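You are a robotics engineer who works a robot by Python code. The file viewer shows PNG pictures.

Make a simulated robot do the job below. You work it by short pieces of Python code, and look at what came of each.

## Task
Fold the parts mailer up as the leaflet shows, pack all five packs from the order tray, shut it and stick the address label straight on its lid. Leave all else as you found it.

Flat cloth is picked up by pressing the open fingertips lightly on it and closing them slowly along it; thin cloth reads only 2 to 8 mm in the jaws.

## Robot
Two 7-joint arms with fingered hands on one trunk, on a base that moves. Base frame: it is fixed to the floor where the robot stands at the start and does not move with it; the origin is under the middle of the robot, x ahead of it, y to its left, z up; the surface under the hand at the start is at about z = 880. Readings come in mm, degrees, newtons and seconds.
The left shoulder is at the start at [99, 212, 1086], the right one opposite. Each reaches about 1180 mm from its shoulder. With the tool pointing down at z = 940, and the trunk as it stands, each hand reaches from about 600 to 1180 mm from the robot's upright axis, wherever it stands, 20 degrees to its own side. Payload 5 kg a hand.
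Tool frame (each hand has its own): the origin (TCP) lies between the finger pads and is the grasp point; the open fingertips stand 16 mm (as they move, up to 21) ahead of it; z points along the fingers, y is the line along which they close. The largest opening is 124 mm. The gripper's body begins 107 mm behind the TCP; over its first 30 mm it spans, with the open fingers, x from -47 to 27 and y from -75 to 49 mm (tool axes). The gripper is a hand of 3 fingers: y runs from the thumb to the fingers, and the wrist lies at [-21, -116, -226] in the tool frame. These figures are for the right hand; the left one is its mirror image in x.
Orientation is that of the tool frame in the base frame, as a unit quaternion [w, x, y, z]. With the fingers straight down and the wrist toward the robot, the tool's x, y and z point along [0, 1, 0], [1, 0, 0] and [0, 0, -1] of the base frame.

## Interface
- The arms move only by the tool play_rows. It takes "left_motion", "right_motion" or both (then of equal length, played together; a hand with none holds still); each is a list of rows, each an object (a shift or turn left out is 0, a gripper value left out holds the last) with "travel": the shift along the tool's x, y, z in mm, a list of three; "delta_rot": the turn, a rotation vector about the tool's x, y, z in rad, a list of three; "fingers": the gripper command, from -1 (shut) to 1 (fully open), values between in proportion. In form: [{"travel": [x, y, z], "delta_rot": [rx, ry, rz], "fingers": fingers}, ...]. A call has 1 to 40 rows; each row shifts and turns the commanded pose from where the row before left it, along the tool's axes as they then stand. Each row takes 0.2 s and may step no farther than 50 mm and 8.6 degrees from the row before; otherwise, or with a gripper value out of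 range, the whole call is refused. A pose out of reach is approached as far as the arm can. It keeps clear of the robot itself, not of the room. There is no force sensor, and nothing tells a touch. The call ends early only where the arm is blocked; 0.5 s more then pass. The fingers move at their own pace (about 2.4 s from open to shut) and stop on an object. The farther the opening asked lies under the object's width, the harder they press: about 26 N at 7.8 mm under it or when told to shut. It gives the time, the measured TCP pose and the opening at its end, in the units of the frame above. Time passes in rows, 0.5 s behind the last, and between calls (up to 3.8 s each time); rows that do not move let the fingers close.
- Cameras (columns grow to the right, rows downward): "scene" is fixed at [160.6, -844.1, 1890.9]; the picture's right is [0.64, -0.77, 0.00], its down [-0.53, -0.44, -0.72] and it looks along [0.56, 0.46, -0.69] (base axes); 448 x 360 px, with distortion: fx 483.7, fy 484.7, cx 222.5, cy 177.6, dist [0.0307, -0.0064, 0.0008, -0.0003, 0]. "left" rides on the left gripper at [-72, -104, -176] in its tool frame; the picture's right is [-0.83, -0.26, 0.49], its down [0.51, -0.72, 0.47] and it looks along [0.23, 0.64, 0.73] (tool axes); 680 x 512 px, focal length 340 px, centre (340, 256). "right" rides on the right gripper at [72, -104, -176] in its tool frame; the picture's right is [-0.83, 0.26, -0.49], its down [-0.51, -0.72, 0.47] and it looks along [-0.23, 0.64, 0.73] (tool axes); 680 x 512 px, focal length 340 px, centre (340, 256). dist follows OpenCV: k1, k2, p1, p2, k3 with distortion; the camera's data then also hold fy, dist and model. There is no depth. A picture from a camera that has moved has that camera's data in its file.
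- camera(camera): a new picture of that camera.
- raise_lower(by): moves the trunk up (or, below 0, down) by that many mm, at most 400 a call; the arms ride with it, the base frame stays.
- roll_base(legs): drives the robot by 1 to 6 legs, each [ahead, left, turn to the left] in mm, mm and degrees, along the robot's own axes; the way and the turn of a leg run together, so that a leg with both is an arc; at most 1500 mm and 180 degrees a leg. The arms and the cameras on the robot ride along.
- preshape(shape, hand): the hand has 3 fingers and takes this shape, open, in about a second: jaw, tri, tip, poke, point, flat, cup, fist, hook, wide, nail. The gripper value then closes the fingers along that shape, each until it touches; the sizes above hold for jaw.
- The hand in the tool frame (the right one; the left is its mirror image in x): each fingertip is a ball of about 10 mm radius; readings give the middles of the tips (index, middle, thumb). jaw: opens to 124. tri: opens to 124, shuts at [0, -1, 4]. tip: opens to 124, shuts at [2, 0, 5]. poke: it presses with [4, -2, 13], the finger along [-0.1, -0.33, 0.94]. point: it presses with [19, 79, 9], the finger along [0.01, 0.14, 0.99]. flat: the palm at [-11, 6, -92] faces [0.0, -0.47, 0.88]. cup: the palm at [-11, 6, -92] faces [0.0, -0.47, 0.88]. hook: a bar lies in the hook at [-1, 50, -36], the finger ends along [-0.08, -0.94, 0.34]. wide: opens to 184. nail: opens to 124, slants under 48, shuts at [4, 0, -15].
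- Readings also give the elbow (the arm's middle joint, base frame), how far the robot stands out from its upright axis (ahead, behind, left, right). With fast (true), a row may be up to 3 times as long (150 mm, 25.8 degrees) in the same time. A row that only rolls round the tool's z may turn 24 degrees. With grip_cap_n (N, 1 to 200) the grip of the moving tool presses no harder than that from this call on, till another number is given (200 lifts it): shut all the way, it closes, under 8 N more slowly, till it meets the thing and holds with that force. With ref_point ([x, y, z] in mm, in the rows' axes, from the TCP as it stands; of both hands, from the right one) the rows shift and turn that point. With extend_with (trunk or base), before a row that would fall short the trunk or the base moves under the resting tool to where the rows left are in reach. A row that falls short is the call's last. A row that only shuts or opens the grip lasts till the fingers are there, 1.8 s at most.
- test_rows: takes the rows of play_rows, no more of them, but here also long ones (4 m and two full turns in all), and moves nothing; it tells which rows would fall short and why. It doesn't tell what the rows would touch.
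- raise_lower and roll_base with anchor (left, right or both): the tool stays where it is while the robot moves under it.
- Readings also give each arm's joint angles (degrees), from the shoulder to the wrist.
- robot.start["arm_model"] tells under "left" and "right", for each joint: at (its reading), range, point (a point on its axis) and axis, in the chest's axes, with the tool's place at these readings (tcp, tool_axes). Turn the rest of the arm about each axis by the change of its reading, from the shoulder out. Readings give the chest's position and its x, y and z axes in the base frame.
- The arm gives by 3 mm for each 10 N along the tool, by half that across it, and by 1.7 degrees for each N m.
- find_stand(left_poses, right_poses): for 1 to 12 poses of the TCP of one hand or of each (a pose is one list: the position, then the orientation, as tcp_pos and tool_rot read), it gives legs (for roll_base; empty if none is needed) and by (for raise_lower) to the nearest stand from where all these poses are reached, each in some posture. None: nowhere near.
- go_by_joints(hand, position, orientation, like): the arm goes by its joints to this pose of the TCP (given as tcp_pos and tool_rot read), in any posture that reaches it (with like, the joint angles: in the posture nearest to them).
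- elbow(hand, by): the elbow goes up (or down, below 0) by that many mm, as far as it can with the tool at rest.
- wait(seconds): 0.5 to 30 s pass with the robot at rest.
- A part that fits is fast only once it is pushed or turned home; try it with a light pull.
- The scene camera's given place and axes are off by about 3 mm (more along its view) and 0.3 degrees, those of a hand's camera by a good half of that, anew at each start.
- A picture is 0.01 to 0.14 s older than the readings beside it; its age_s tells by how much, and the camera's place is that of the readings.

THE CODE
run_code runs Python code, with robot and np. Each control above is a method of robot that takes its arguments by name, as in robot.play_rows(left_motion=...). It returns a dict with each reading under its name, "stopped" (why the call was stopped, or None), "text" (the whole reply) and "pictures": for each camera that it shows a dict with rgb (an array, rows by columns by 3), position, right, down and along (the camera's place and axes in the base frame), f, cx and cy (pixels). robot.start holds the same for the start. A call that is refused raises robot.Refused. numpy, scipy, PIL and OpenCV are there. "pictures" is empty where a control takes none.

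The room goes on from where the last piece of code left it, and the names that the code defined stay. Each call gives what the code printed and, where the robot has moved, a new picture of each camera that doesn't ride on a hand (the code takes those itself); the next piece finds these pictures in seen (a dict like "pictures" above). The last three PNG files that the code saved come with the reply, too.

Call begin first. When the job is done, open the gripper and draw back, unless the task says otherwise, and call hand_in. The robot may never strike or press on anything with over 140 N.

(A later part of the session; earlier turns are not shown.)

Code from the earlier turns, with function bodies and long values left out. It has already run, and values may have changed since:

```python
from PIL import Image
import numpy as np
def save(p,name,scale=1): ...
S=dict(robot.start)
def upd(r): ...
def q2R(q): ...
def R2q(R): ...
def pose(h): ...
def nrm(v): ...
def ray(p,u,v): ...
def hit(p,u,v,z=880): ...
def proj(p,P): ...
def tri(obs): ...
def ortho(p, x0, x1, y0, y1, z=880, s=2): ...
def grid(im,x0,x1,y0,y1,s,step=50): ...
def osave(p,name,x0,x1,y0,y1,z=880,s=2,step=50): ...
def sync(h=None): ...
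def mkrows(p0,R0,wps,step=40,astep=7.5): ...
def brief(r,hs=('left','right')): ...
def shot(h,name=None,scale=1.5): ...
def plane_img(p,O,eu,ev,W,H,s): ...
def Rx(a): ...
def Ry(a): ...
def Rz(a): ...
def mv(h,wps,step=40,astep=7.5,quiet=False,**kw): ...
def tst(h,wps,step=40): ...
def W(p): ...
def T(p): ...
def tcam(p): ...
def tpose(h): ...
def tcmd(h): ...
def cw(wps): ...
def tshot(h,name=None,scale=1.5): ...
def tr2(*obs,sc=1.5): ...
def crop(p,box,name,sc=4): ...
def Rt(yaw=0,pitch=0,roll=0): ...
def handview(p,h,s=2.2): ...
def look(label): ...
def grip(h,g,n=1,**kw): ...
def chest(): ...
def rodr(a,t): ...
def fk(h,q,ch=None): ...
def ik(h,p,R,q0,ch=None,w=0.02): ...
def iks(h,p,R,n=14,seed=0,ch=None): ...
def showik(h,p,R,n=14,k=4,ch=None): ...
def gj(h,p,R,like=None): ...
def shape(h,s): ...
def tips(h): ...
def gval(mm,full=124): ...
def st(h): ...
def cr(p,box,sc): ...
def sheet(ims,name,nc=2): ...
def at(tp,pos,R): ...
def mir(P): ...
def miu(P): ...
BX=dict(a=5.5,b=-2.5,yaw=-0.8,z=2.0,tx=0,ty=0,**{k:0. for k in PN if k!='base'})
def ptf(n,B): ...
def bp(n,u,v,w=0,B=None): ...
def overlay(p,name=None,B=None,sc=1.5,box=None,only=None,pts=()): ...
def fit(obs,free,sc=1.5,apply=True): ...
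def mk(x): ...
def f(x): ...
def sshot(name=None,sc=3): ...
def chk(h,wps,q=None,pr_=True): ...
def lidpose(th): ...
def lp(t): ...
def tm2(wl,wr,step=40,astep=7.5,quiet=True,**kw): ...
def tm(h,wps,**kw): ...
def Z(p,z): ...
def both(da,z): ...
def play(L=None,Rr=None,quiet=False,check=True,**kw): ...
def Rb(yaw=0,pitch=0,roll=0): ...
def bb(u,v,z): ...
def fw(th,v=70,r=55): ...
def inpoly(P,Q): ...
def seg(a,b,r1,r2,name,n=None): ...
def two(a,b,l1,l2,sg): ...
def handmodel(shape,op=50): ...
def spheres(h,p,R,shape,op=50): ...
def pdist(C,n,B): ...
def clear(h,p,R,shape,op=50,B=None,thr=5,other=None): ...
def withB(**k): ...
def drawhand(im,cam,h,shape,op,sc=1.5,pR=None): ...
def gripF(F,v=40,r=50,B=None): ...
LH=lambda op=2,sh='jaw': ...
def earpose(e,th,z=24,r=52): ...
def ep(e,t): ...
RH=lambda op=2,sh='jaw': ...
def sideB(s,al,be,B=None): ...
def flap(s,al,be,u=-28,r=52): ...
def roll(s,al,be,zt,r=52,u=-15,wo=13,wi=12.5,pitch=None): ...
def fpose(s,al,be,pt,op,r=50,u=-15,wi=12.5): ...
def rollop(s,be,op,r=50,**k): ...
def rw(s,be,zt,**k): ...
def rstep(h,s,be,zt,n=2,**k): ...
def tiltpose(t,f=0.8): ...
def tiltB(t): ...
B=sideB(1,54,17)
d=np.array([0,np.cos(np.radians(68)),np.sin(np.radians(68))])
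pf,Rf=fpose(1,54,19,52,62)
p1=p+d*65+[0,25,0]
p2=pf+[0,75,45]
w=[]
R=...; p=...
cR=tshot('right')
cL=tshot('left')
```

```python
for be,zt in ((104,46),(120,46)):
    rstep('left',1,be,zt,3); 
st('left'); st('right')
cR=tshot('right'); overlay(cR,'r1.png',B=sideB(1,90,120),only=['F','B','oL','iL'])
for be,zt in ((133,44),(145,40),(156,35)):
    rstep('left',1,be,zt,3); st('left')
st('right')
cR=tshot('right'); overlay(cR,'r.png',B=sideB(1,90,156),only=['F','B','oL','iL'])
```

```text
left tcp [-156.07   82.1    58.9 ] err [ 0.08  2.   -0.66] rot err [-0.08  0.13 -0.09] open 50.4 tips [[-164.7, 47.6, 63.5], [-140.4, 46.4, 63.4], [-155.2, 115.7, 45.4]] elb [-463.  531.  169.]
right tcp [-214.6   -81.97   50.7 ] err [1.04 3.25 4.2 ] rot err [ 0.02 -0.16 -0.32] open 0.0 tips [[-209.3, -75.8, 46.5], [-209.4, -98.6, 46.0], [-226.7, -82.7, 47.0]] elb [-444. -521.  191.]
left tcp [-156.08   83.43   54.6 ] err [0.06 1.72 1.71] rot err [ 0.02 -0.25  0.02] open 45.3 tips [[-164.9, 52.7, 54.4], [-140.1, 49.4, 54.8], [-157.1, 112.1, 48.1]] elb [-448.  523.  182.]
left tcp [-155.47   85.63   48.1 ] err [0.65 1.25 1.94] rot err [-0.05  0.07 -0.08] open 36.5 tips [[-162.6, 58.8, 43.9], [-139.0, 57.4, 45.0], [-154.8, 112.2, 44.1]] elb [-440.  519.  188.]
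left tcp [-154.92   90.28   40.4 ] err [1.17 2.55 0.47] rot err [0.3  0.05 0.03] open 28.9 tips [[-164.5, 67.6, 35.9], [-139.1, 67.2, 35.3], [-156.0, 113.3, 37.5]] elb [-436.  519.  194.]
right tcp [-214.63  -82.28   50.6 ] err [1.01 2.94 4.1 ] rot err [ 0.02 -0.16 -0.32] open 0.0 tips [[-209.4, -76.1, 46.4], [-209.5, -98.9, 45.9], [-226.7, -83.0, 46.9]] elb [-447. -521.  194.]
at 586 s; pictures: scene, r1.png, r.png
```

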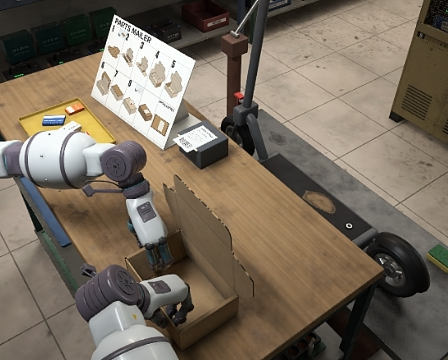

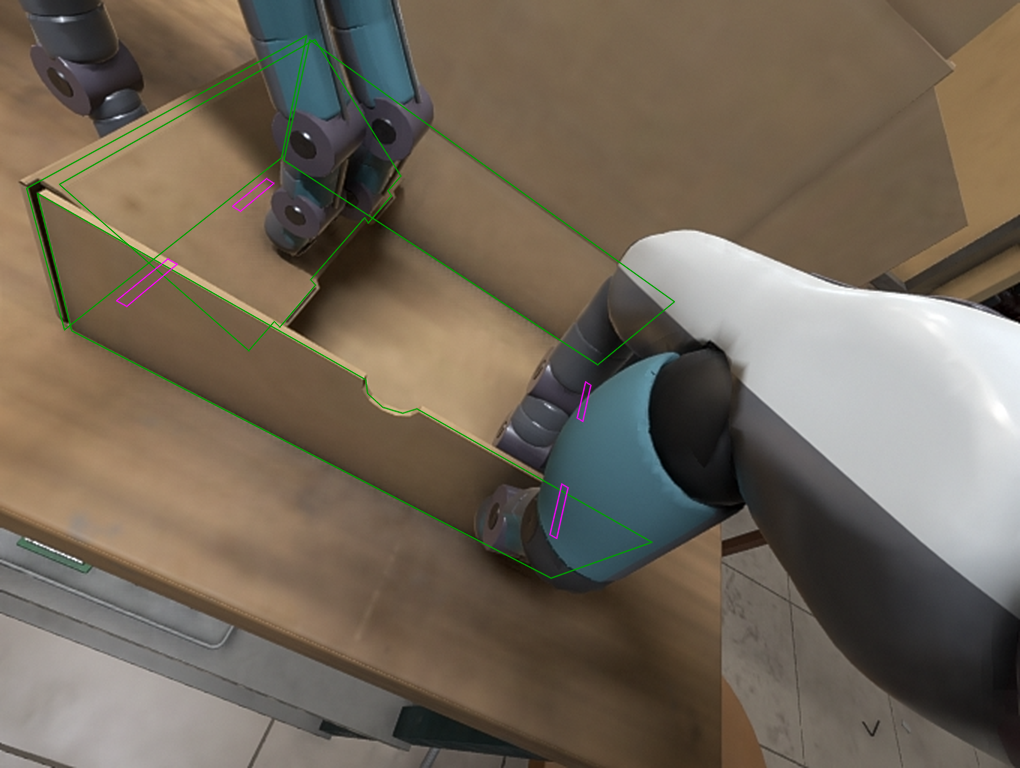

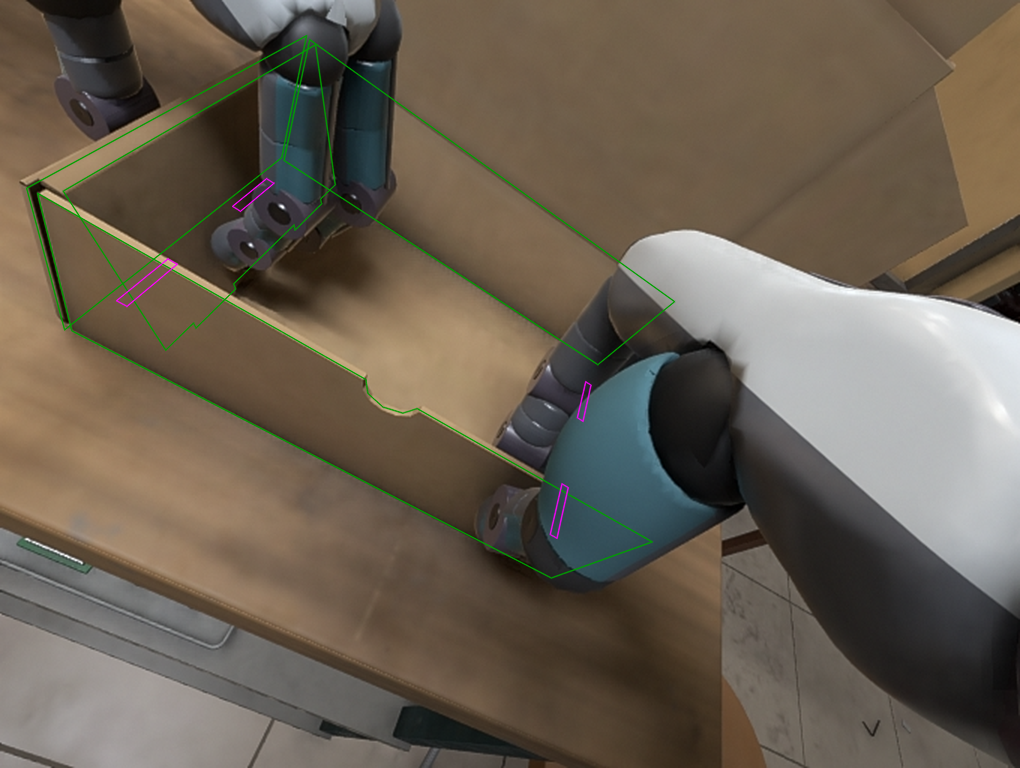

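```python
R=Rb(-90,0)
tm('left',[(bb(-14,108,39),R,None,2),(bb(-14,108,20.5),R,None,4)],step=10); st('left')
tm('left',[(bb(-14,109.5,20.5),R,gval(22),2)],step=10,grip_cap_n=200); st('left')
tm('left',[(bb(-14,112,21),R,gval(10),3)],step=10); st('left')
tm('left',[(bb(-14,113.5,21),R,-1,3)],step=10); grip('left',-1,3); st('left'); st('right')
cR=tshot('right'); overlay(cR,'r.png',B=sideB(1,90,180),only=['F','B','sL'])
```

```text
left tcp [-155.29   90.09   20.6 ] err [-0.21  0.56  0.1 ] rot err [ 0.24 -0.09  0.03] open 34.5 tips [[-163.7, 64.0, 15.1], [-139.9, 63.9, 15.1], [-154.5, 116.7, 17.8]] elb [-438.  517.  186.]
left tcp [-154.68   94.45   18.4 ] err [ 0.4   3.41 -2.1 ] rot err [0.23 0.03 0.14] open 23.7 tips [[-163.0, 77.0, 14.4], [-140.9, 75.8, 14.4], [-154.4, 109.7, 16.6]] elb [-440.  518.  189.]
left tcp [-153.14   96.66   19.4 ] err [ 1.91  3.13 -1.6 ] rot err [ 0.35 -0.08  0.03] open 15.1 tips [[-161.4, 83.0, 16.8], [-138.5, 82.5, 16.3], [-153.6, 107.1, 18.0]] elb [-443.  521.  187.]
left tcp [-154.33   96.9    21.1 ] err [0.72 1.86 0.1 ] rot err [0.33 0.15 0.03] open 10.8 tips [[-162.8, 84.3, 16.6], [-138.1, 84.0, 18.1], [-154.8, 107.9, 19.3]] elb [-443.  520.  185.]
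right tcp [-214.98  -83.39   50.1 ] err [0.66 1.82 3.6 ] rot err [-0.07 -0.09 -0.32] open 0.0 tips [[-209.9, -78.5, 45.9], [-210.3, -99.4, 45.9], [-227.5, -85.1, 47.4]] elb [-447. -521.  194.]
at 593 s; pictures: scene, r.png
```

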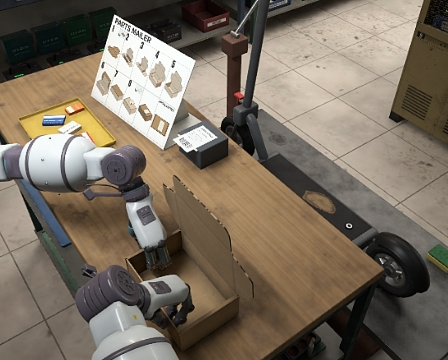

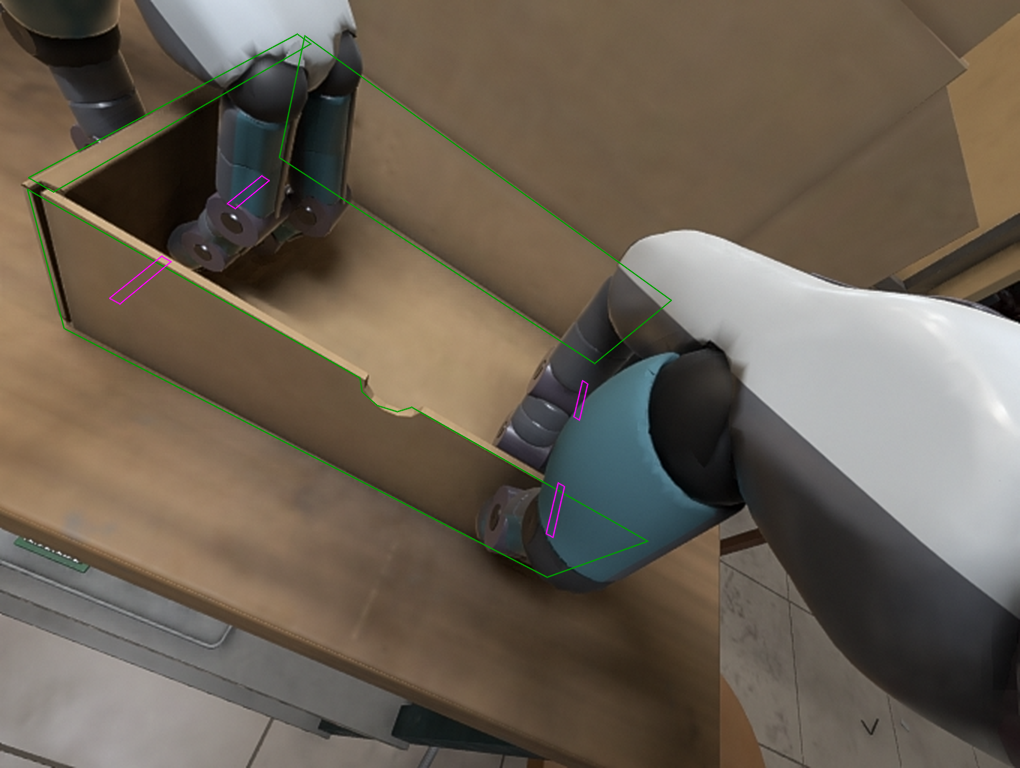

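```python
tm('left',[(bb(-14,114.5,21),R,gval(45),5)],step=10)
tm('left',[(bb(-14,114.5,130),R,gval(45))],step=25); st('left'); st('right')
BX.update(oL=90,sL=90,iL=90,eFL=90,eBL=90)
cR=tshot('right'); overlay(cR,'r.png',only=['F','B','sL'])
cL=tshot('left'); overlay(cL,'l.png',only=['F','B','sL','sR'])
sshot('s.png')
```

```text
left tcp [-152.69   96.05  129.2 ] err [ 2.35  0.01 -0.8 ] rot err [0.46 0.05 0.03] open 44.3 tips [[-160.8, 64.3, 123.7], [-137.0, 63.9, 124.6], [-152.8, 128.7, 126.8]] elb [-423.  519.  229.]
right tcp [-213.97  -84.18   49.4 ] err [1.66 1.04 2.9 ] rot err [-0.07 -0.09 -0.48] open 0.0 tips [[-208.9, -75.2, 46.2], [-207.9, -101.6, 45.3], [-226.5, -85.0, 46.7]] elb [-447. -521.  194.]
at 597 s; pictures: scene, r.png, l.png, s.png
```

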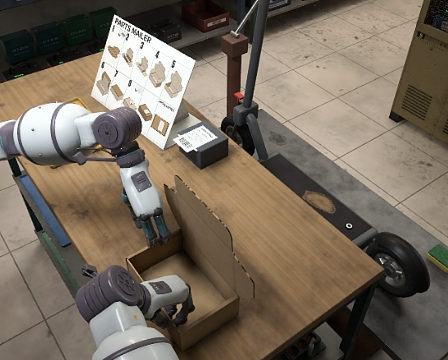

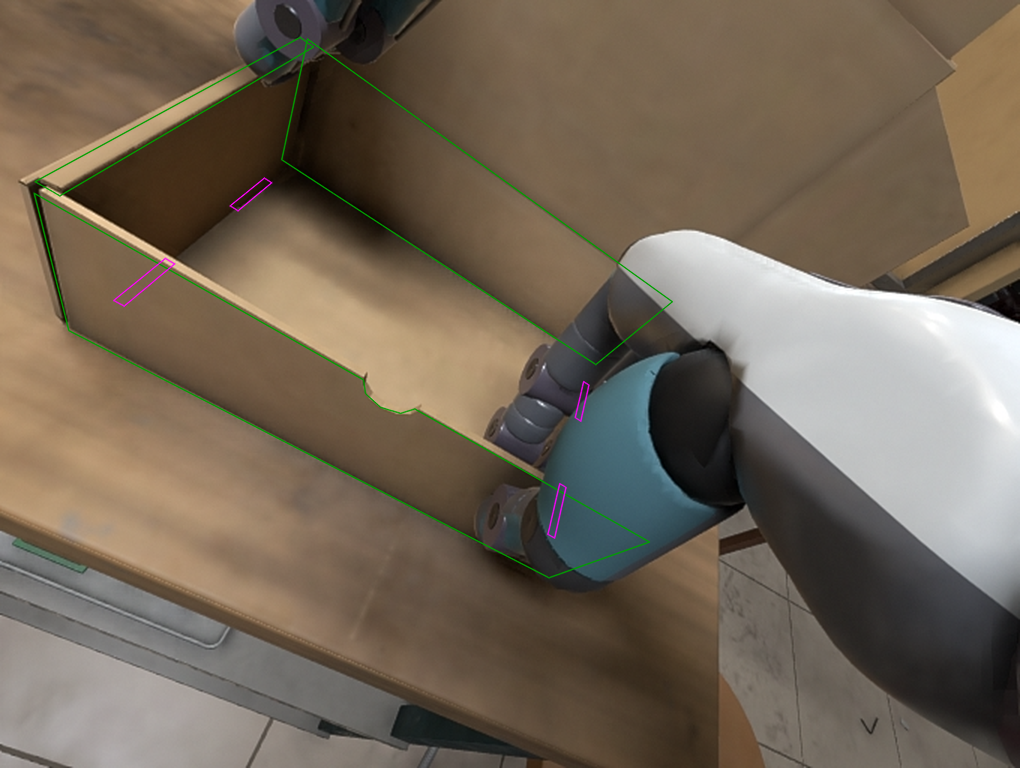

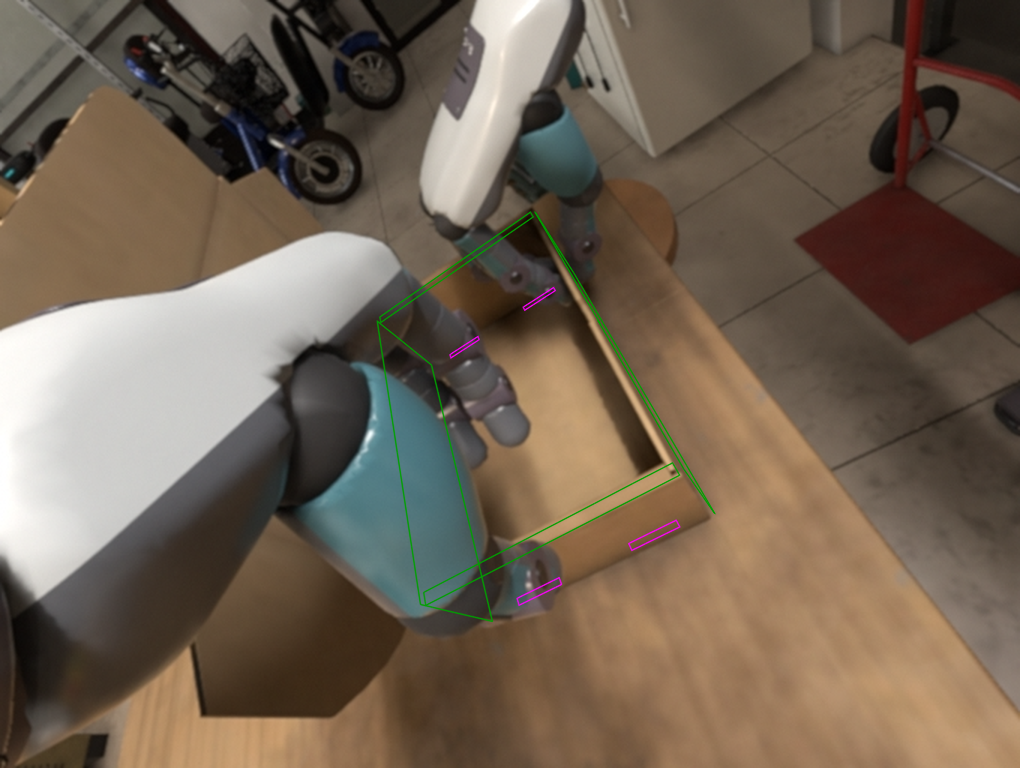

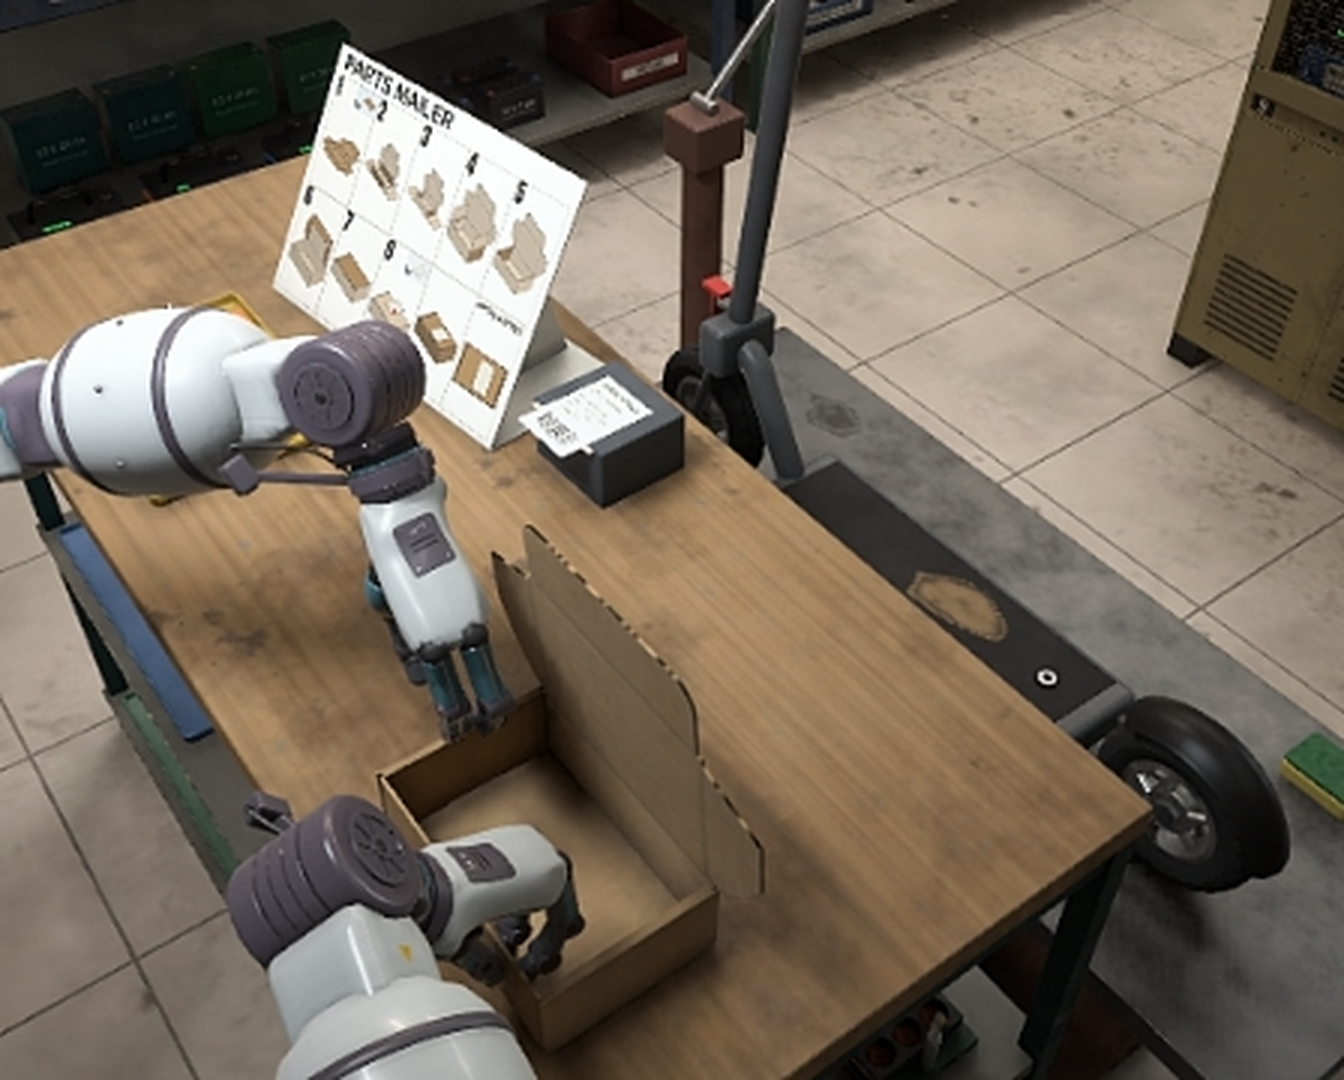

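```python
grip('right',gval(45),4)
p,R=tcmd('right'); tm('right',[(p+[0,0,100],R,gval(45))],step=25); st('right')
cR=tshot('right'); overlay(cR,'r.png',only=['F','B','sL','sR'])
tm('left',[(np.array([-170,200,180.]),Rt(-60,0),gval(60)),(np.array([-170,450,200.]),Rt(0,15),gval(60))]); st('left'); print(np.round(S['left_joint angles']))
cL=tshot('left','l.png')
```

```text
right tcp [-214.96  -85.65  145.8 ] err [ 0.68 -0.43 -0.7 ] rot err [-0.18  0.14 -0.16] open 46.6 tips [[-182.8, -76.3, 140.8], [-183.2, -101.8, 141.2], [-247.7, -85.8, 142.2]] elb [-424. -516.  241.]
left tcp [-171.19  449.88  199.1 ] err [-1.19 -0.12 -0.9 ] rot err [ 0.02 -0.14  0.19] open 57.9 tips [[-132.8, 441.6, 203.9], [-131.5, 465.2, 204.6], [-208.7, 450.6, 186.2]] elb [-726.  689.  352.]
[ 83.  89. -50. 123.  58. -53.  45.]
at 605 s; pictures: scene, r.png, l.png
```

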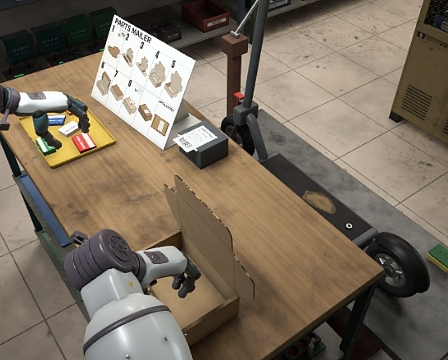

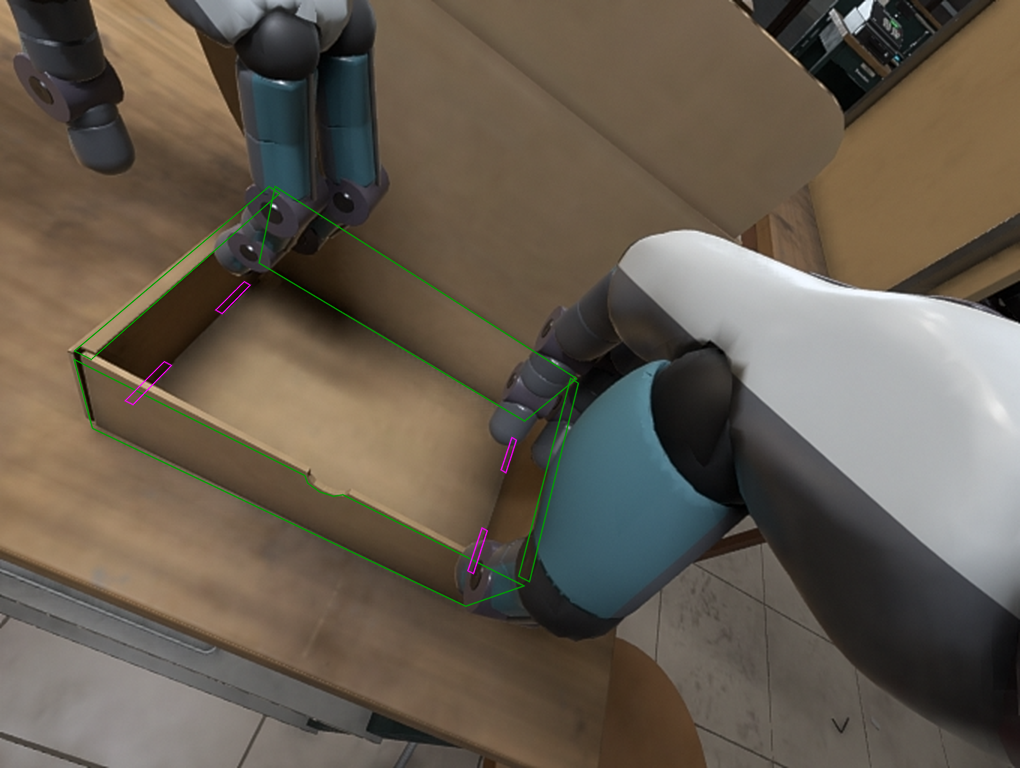

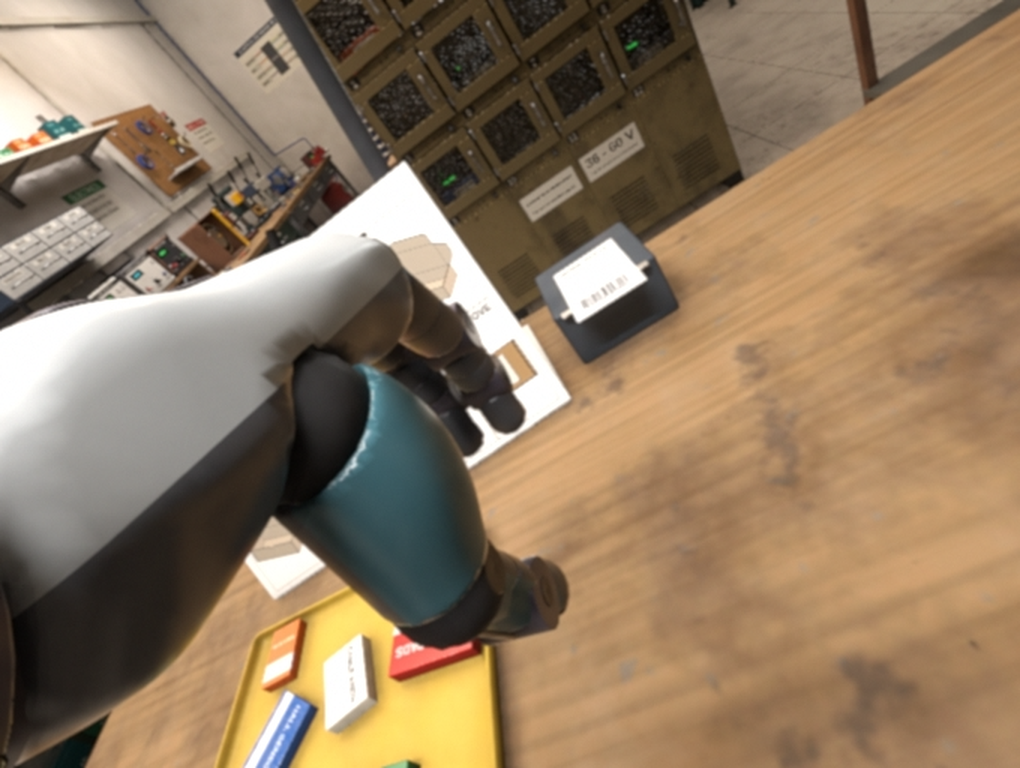

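```python
import glob,os
print(sorted(glob.glob('*.png'),key=os.path.getmtime)[:60])
print(S['robot x, y, heading'],S['stands out'],S['trunk travel left (down, up)'])
r=upd(robot.roll_base(legs=[[0,330,0]])); print(r['stopped']); sync('left'); sync('right'); st('left'); st('right')
x,y,hd=S['robot x, y, heading']; print(T(np.array([x,y,880])),hd)
cR=tshot('right','r.png'); cL=tshot('left','l.png')
```

```text
['so.png', 'ro.png', 'leaf.png', 'leaf1.png', 'leaf2.png', 'leaf3.png', 'h1.png', 'h2.png', 'h3.png', 'o2.png', 'o1.png', 'c3.png', 'c1.png', 'c2.png', 'r1.png', 's.png', 'r.png', 'l.png']
[-74.9, -171.2, -13.6] [743.0, 261.0, 770.0, 602.0] [-427.0, 137.0]
None
left tcp [-168.24  784.74  199.7 ] err [0. 0. 0.] rot err [0. 0. 0.] open 57.9 tips [[-129.8, 776.6, 204.5], [-128.6, 800.2, 205.1], [-205.8, 785.2, 186.9]] elb [-723. 1020.  351.]
right tcp [-212.35  249.75  145.5 ] err [0. 0. 0.] rot err [0. 0. 0.] open 46.6 tips [[-180.2, 259.2, 140.4], [-180.5, 233.7, 140.9], [-245.1, 249.6, 141.9]] elb [-420. -184.  240.]
[-845.34  329.78    0.  ] -13.8
at 608 s; pictures: scene, r.png, l.png
```

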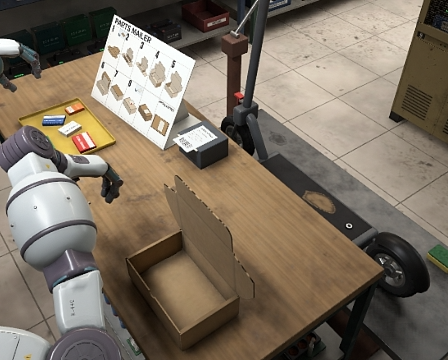

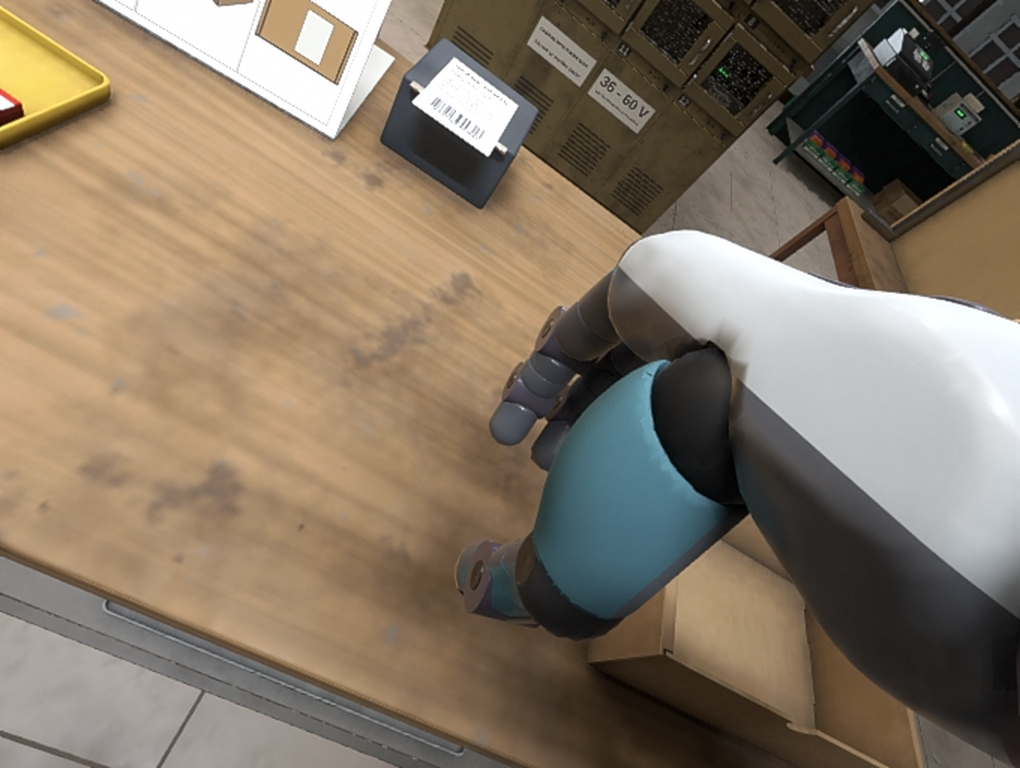

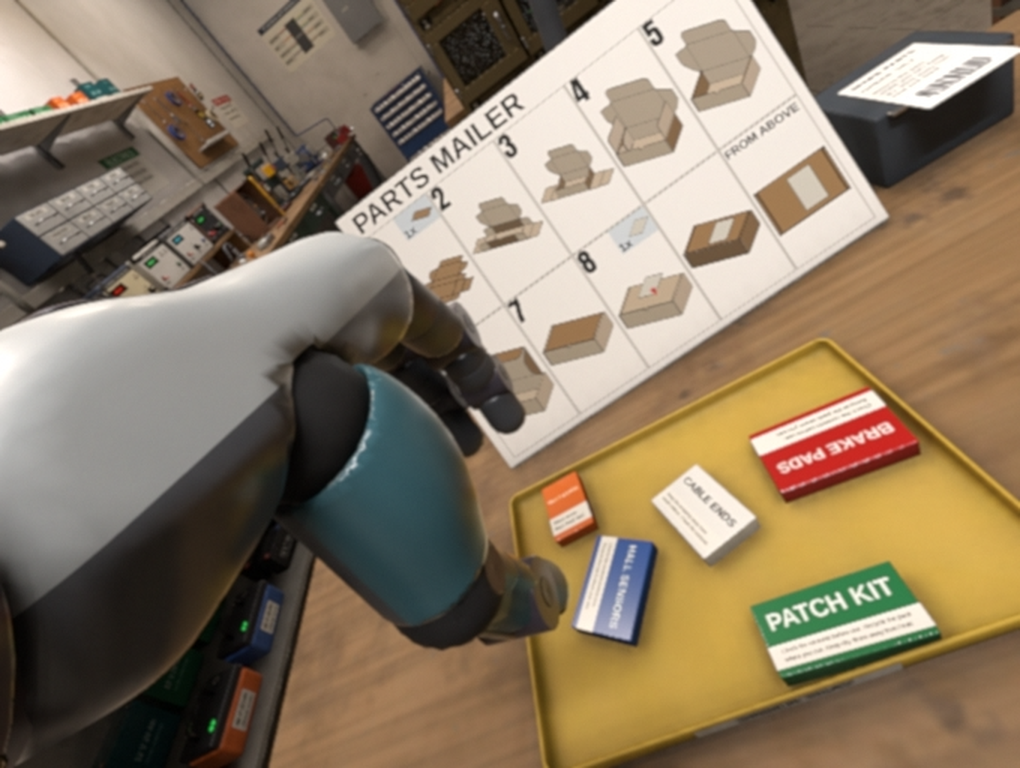

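View /workspace/leaf.png

```text
The path /workspace/leaf.png does not exist. Please provide a valid path.
```

```python
print(os.getcwd())
for i,n in enumerate(['leaf.png','leaf2.png','leaf3.png']):
    im=Image.open(n); print(im.size); im.save('v%d.png'%i)
cL1=cL
```

```text
/workdir/runs/start0
(1290, 915)
(1300, 750)
(1300, 750)
at 608 s; pictures: v0.png, v1.png, v2.png
```

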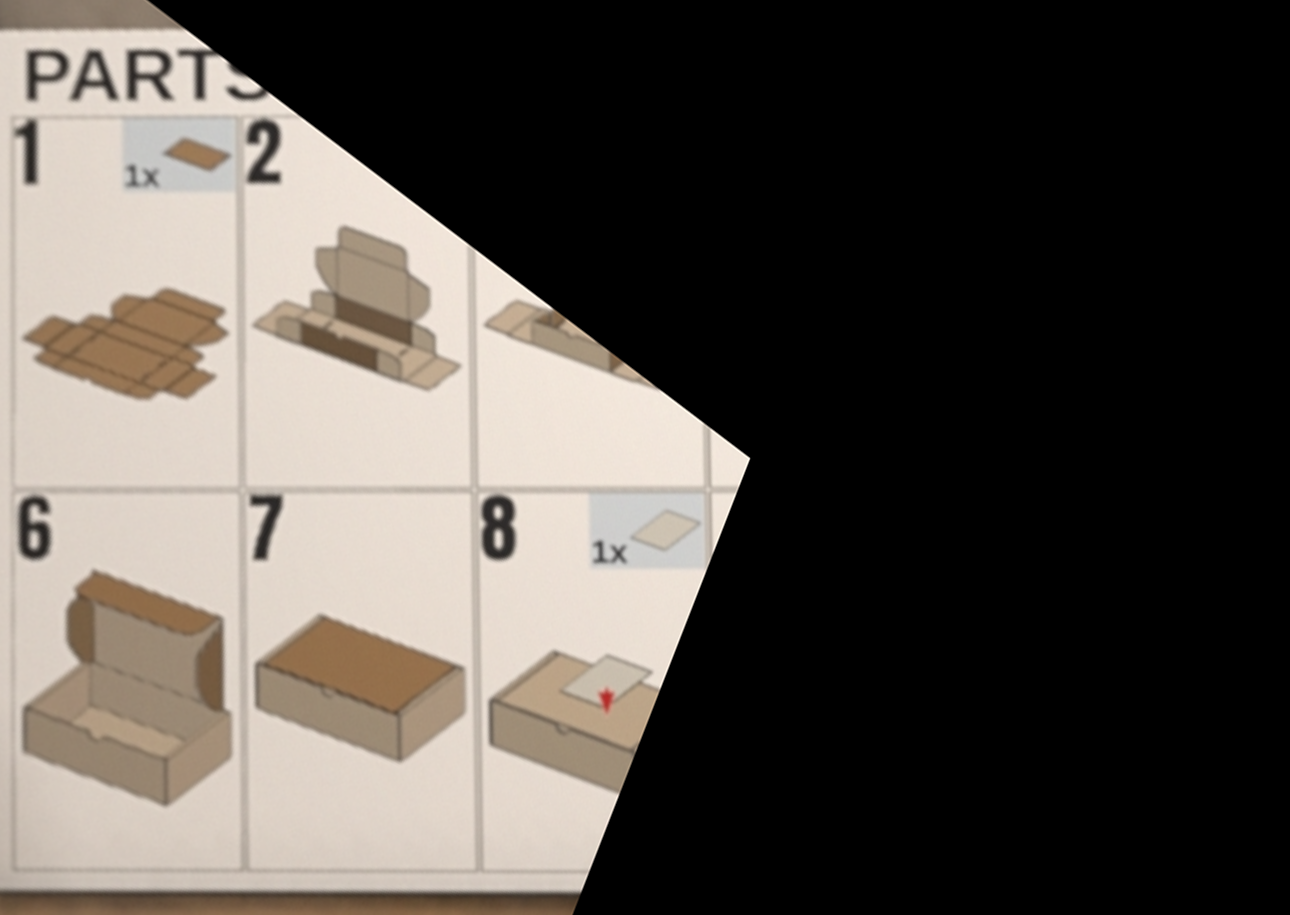

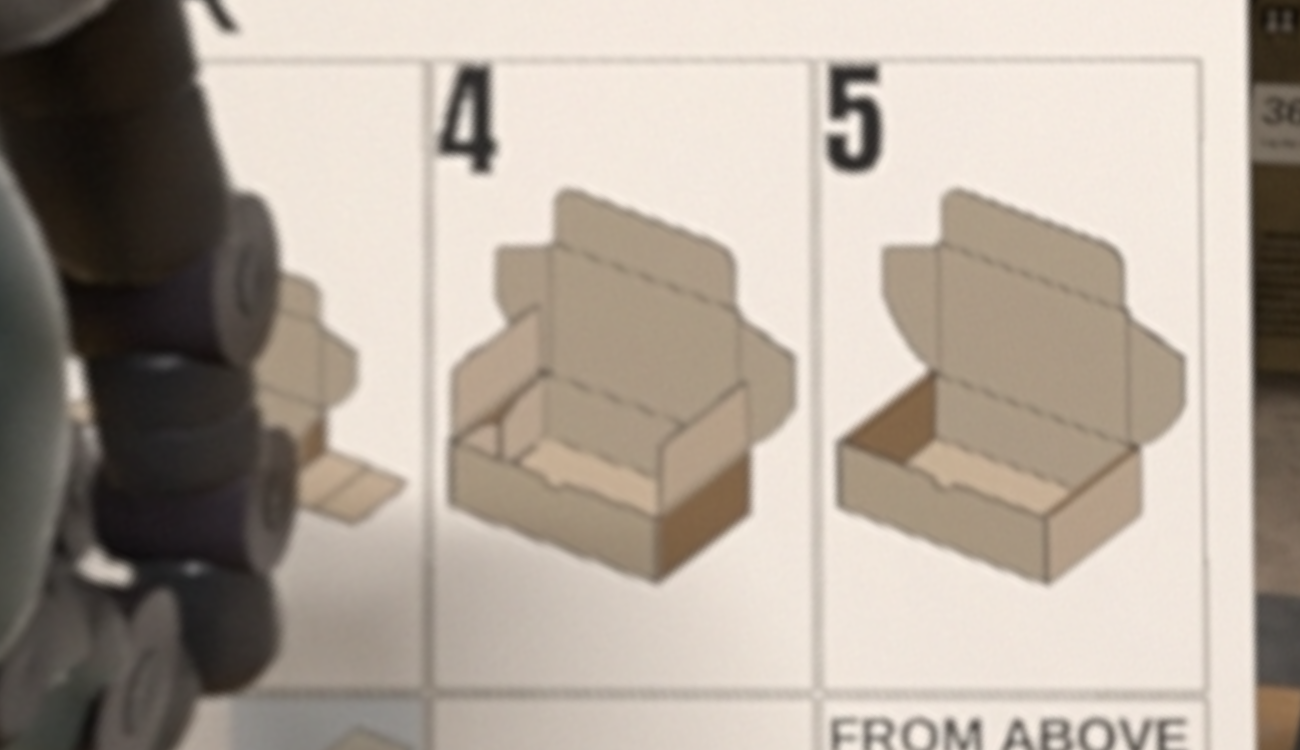

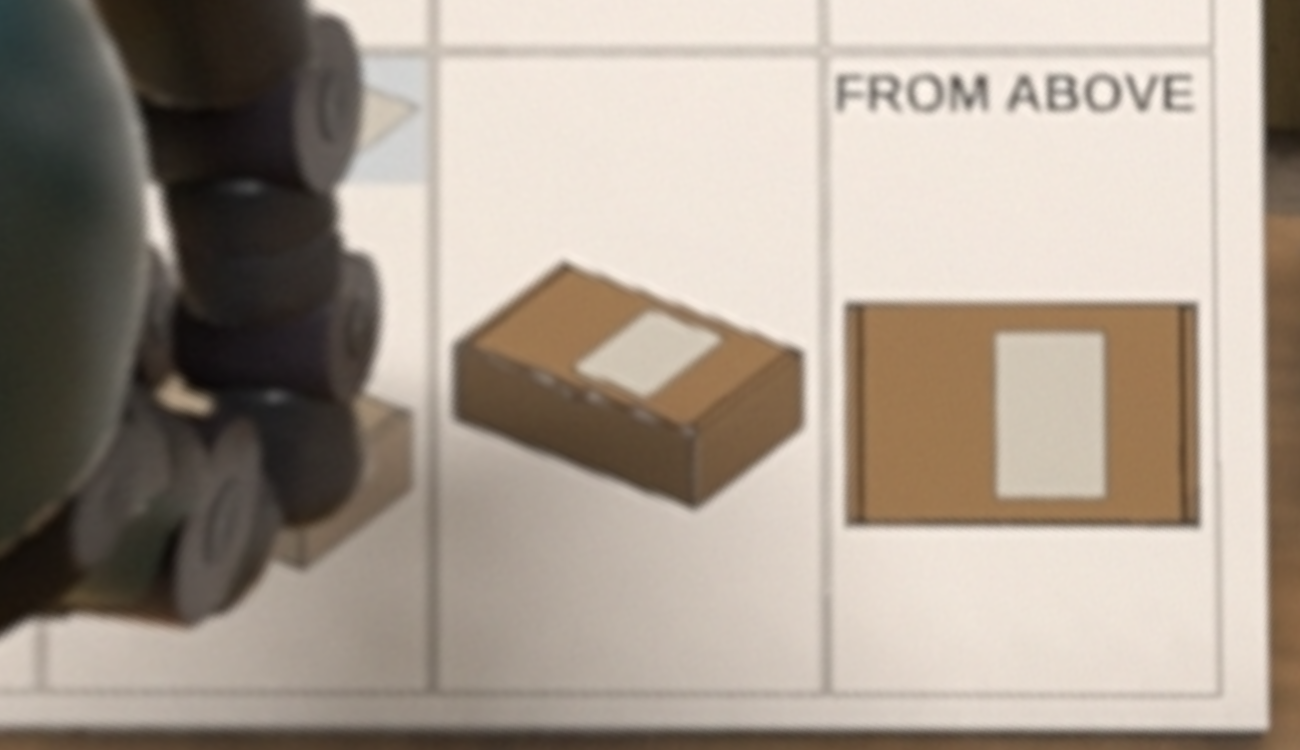

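```python
tm('left',[(np.array([-120,880,130.]),Rt(0,0),gval(60))]); st('left')
cL2=tshot('left','l.png')
tm('right',[(np.array([-150,590,120.]),Rt(35,0),gval(60))]); st('right')
cR2=tshot('right','r.png')
```

```text
left tcp [-119.28  876.26  130.5 ] err [ 0.72 -3.74  0.5 ] rot err [-0.52  0.27 -0.35] open 57.9 tips [[-81.1, 867.6, 125.0], [-79.4, 891.2, 125.1], [-158.9, 877.3, 128.1]] elb [-662. 1009.  308.]
right tcp [-146.8   590.16  120.5 ] err [3.2  0.16 0.5 ] rot err [-0.    0.    0.22] open 58.0 tips [[-119.2, 621.1, 115.6], [-105.6, 599.1, 115.7], [-178.9, 566.3, 116.9]] elb [-310.   84.  235.]
at 612 s; pictures: scene, l.png, r.png
```

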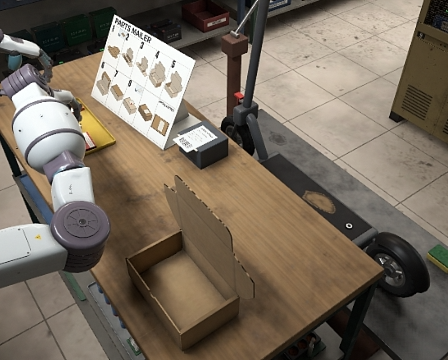

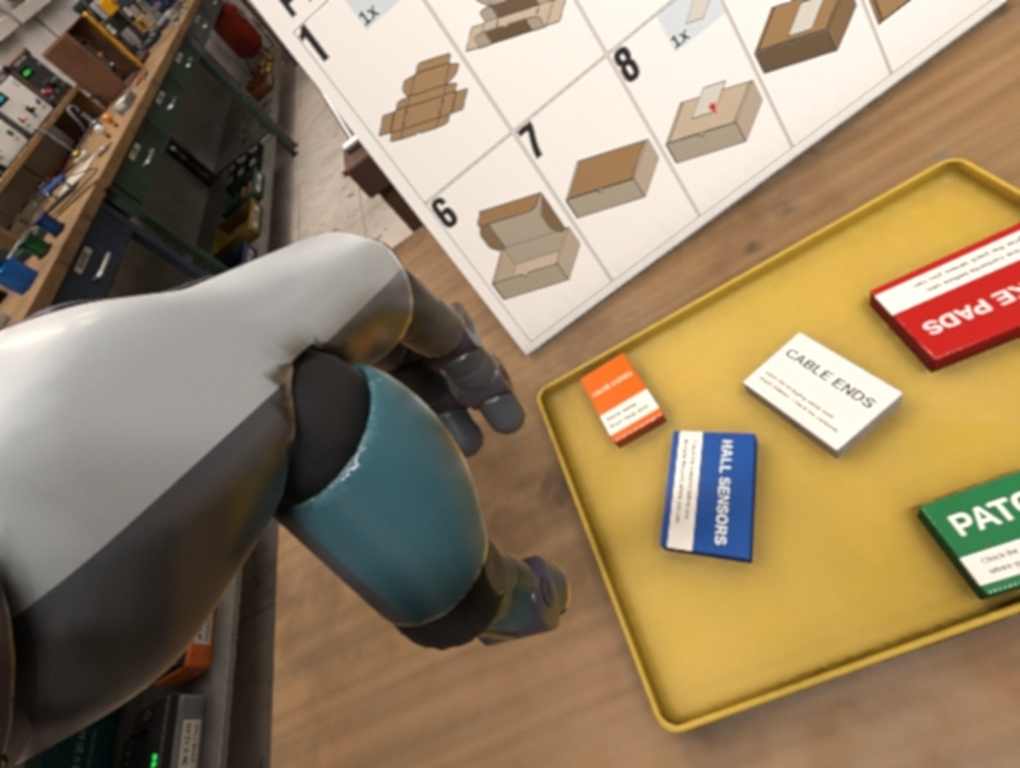

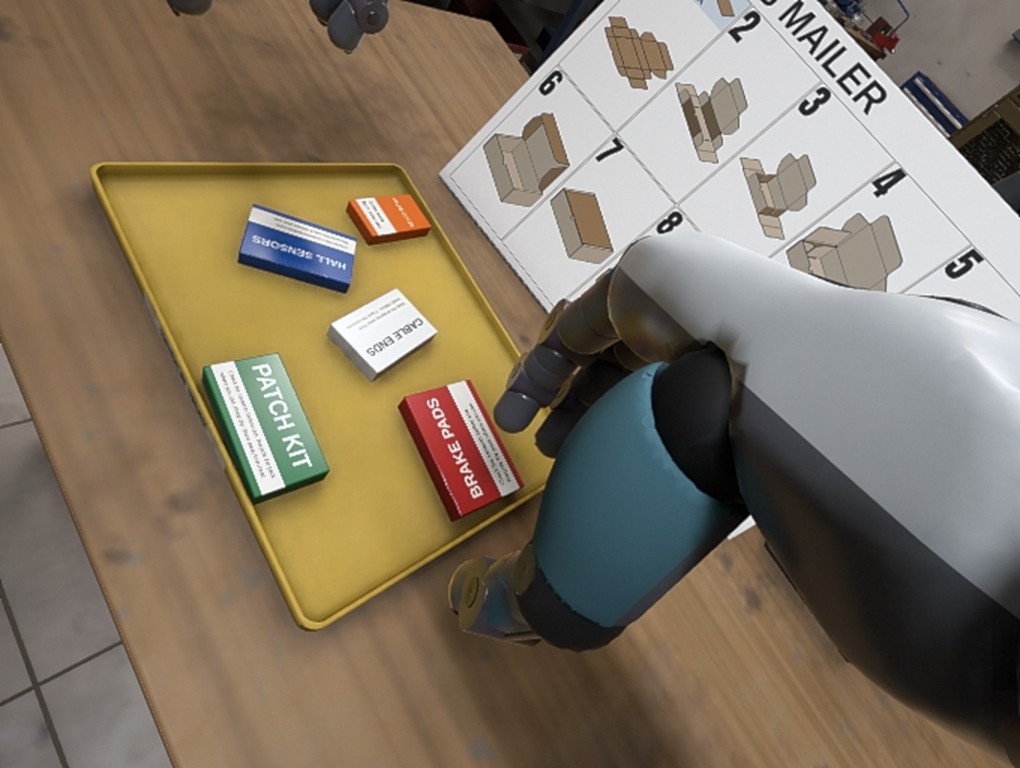

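```python
O={'red':[[(cL1,750,437),(cL2,871,292),(cR2,469,380)],[(cL1,868,388),(cR2,521,486)],[(cL1,918,440),(cR2,459,514)],[(cL1,781,492),(cL2,935,361),(cR2,404,396)]],
'green':[[(cL1,752,604),(cL2,921,507),(cR2,279,353)],[(cL1,890,561),(cR2,330,470)],[(cL1,941,632),(cR2,258,496)],[(cL1,779,676),(cL2,981,590),(cR2,208,365)]],
'white':[[(cL1,696,465),(cL2,800,332),(cR2,437,331)],[(cL1,759,517),(cL2,902,393),(cR2,374,370)],[(cL1,706,559),(cL2,838,450),(cR2,329,326)],[(cL1,653,501),(cL2,744,383),(cR2,397,289)]],
'blue':[[(cL1,657,543),(cL2,756,434),(cR2,351,280)],[(cL1,633,641),(cL2,751,560),(cR2,239,252)],[(cL1,573,627),(cL2,662,546),(cR2,254,204)],[(cL1,601,536),(cL2,674,431),(cR2,356,239)]],
'orange':[[(cL1,542,486),(cL2,581,376),(cR2,410,194)],[(cL1,576,472),(cL2,625,352),(cR2,430,227)],[(cL1,594,518),(cL2,662,411),(cR2,368,235)],[(cL1,555,535),(cL2,613,438),(cR2,348,200)]]}
PK={}
for k,v in O.items():
    r=[tr2(*o) for o in v]; P=np.array([x[0] for x in r])
    e1=(P[1]-P[0]+P[2]-P[3])/2; e2=(P[3]-P[0]+P[2]-P[1])/2
    PK[k]=P
    print(k,np.round(P,1).tolist(),[x[1] for x in r],'\n   c',P.mean(0),'e1 %.1f @%.1f e2 %.1f @%.1f'%(np.linalg.norm(e1),np.degrees(np.arctan2(e1[1],e1[0])),np.linalg.norm(e2),np.degrees(np.arctan2(e2[1],e2[0]))))
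print('tray',tr2((cL1,510,497),(cL2,539,396),(cR2,399,165)),tr2((cL2,672,727),(cR2,94,165)),tr2((cL1,825,339),(cL2,955,160)))
osave(cR2,'o1.png',-260,40,560,960,z=20,s=2.5); osave(cL2,'o2.png',-260,40,560,960,z=20,s=2.5)
```

```text
red [[-54.5, 672.8, 19.2], [-64.8, 591.8, 19.6], [-117.5, 597.2, 23.6], [-106.9, 678.4, 20.3]] [[0.5, 1.8, 2.3], [2.0, 2.0], [2.0, 2.0], [1.2, 1.1, 2.3]] 
   c [-85.92 635.06  20.67] e1 81.8 @-97.4 e2 52.9 @174.0
green [[-164.4, 729.5, 20.6], [-171.7, 653.7, 20.6], [-209.2, 656.6, 19.3], [-201.5, 734.0, 19.1]] [[1.3, 1.0, 2.2], [1.1, 1.1], [0.7, 0.7], [0.7, 1.5, 1.5]] 
   c [-186.7   693.44   19.9 ] e1 77.0 @-95.6 e2 37.5 @174.3
white [[-55.7, 715.9, 19.9], [-115.9, 700.2, 21.2], [-125.4, 741.1, 17.3], [-65.6, 757.2, 17.6]] [[0.8, 2.2, 2.7], [1.6, 2.6, 3.2], [1.1, 2.2, 3.2], [0.6, 1.5, 2.1]] 
   c [-90.66 728.6   19.  ] e1 62.0 @-165.2 e2 42.4 @103.4
blue [[-98.5, 768.3, 20.0], [-154.5, 806.4, 16.4], [-129.3, 844.2, 16.3], [-71.5, 805.9, 15.7]] [[1.9, 1.8, 1.3], [1.0, 1.3, 2.3], [0.9, 1.6, 2.3], [0.9, 2.2, 2.8]] 
   c [-113.45  806.22   17.12] e1 68.5 @146.1 e2 45.9 @55.3
orange [[-2.9, 841.3, 21.1], [-3.3, 807.5, 18.9], [-59.7, 805.7, 20.5], [-58.4, 840.4, 20.3]] [[2.1, 2.3, 4.4], [0.8, 3.0, 3.5], [2.7, 3.6, 6.1], [3.5, 2.5, 6.0]] 
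   c [-31.06 823.71  20.17] e1 34.3 @-91.4 e2 56.0 @-178.6
tray (array([  5.42, 875.49,  18.57]), [2.8, 0.2, 3.1]) (array([-206.71,  877.51,   18.31]), [1.9, 1.9]) (array([ -0.04, 582.88,  16.76]), [0.5, 0.5])
at 612 s; pictures: o1.png, o2.png
```

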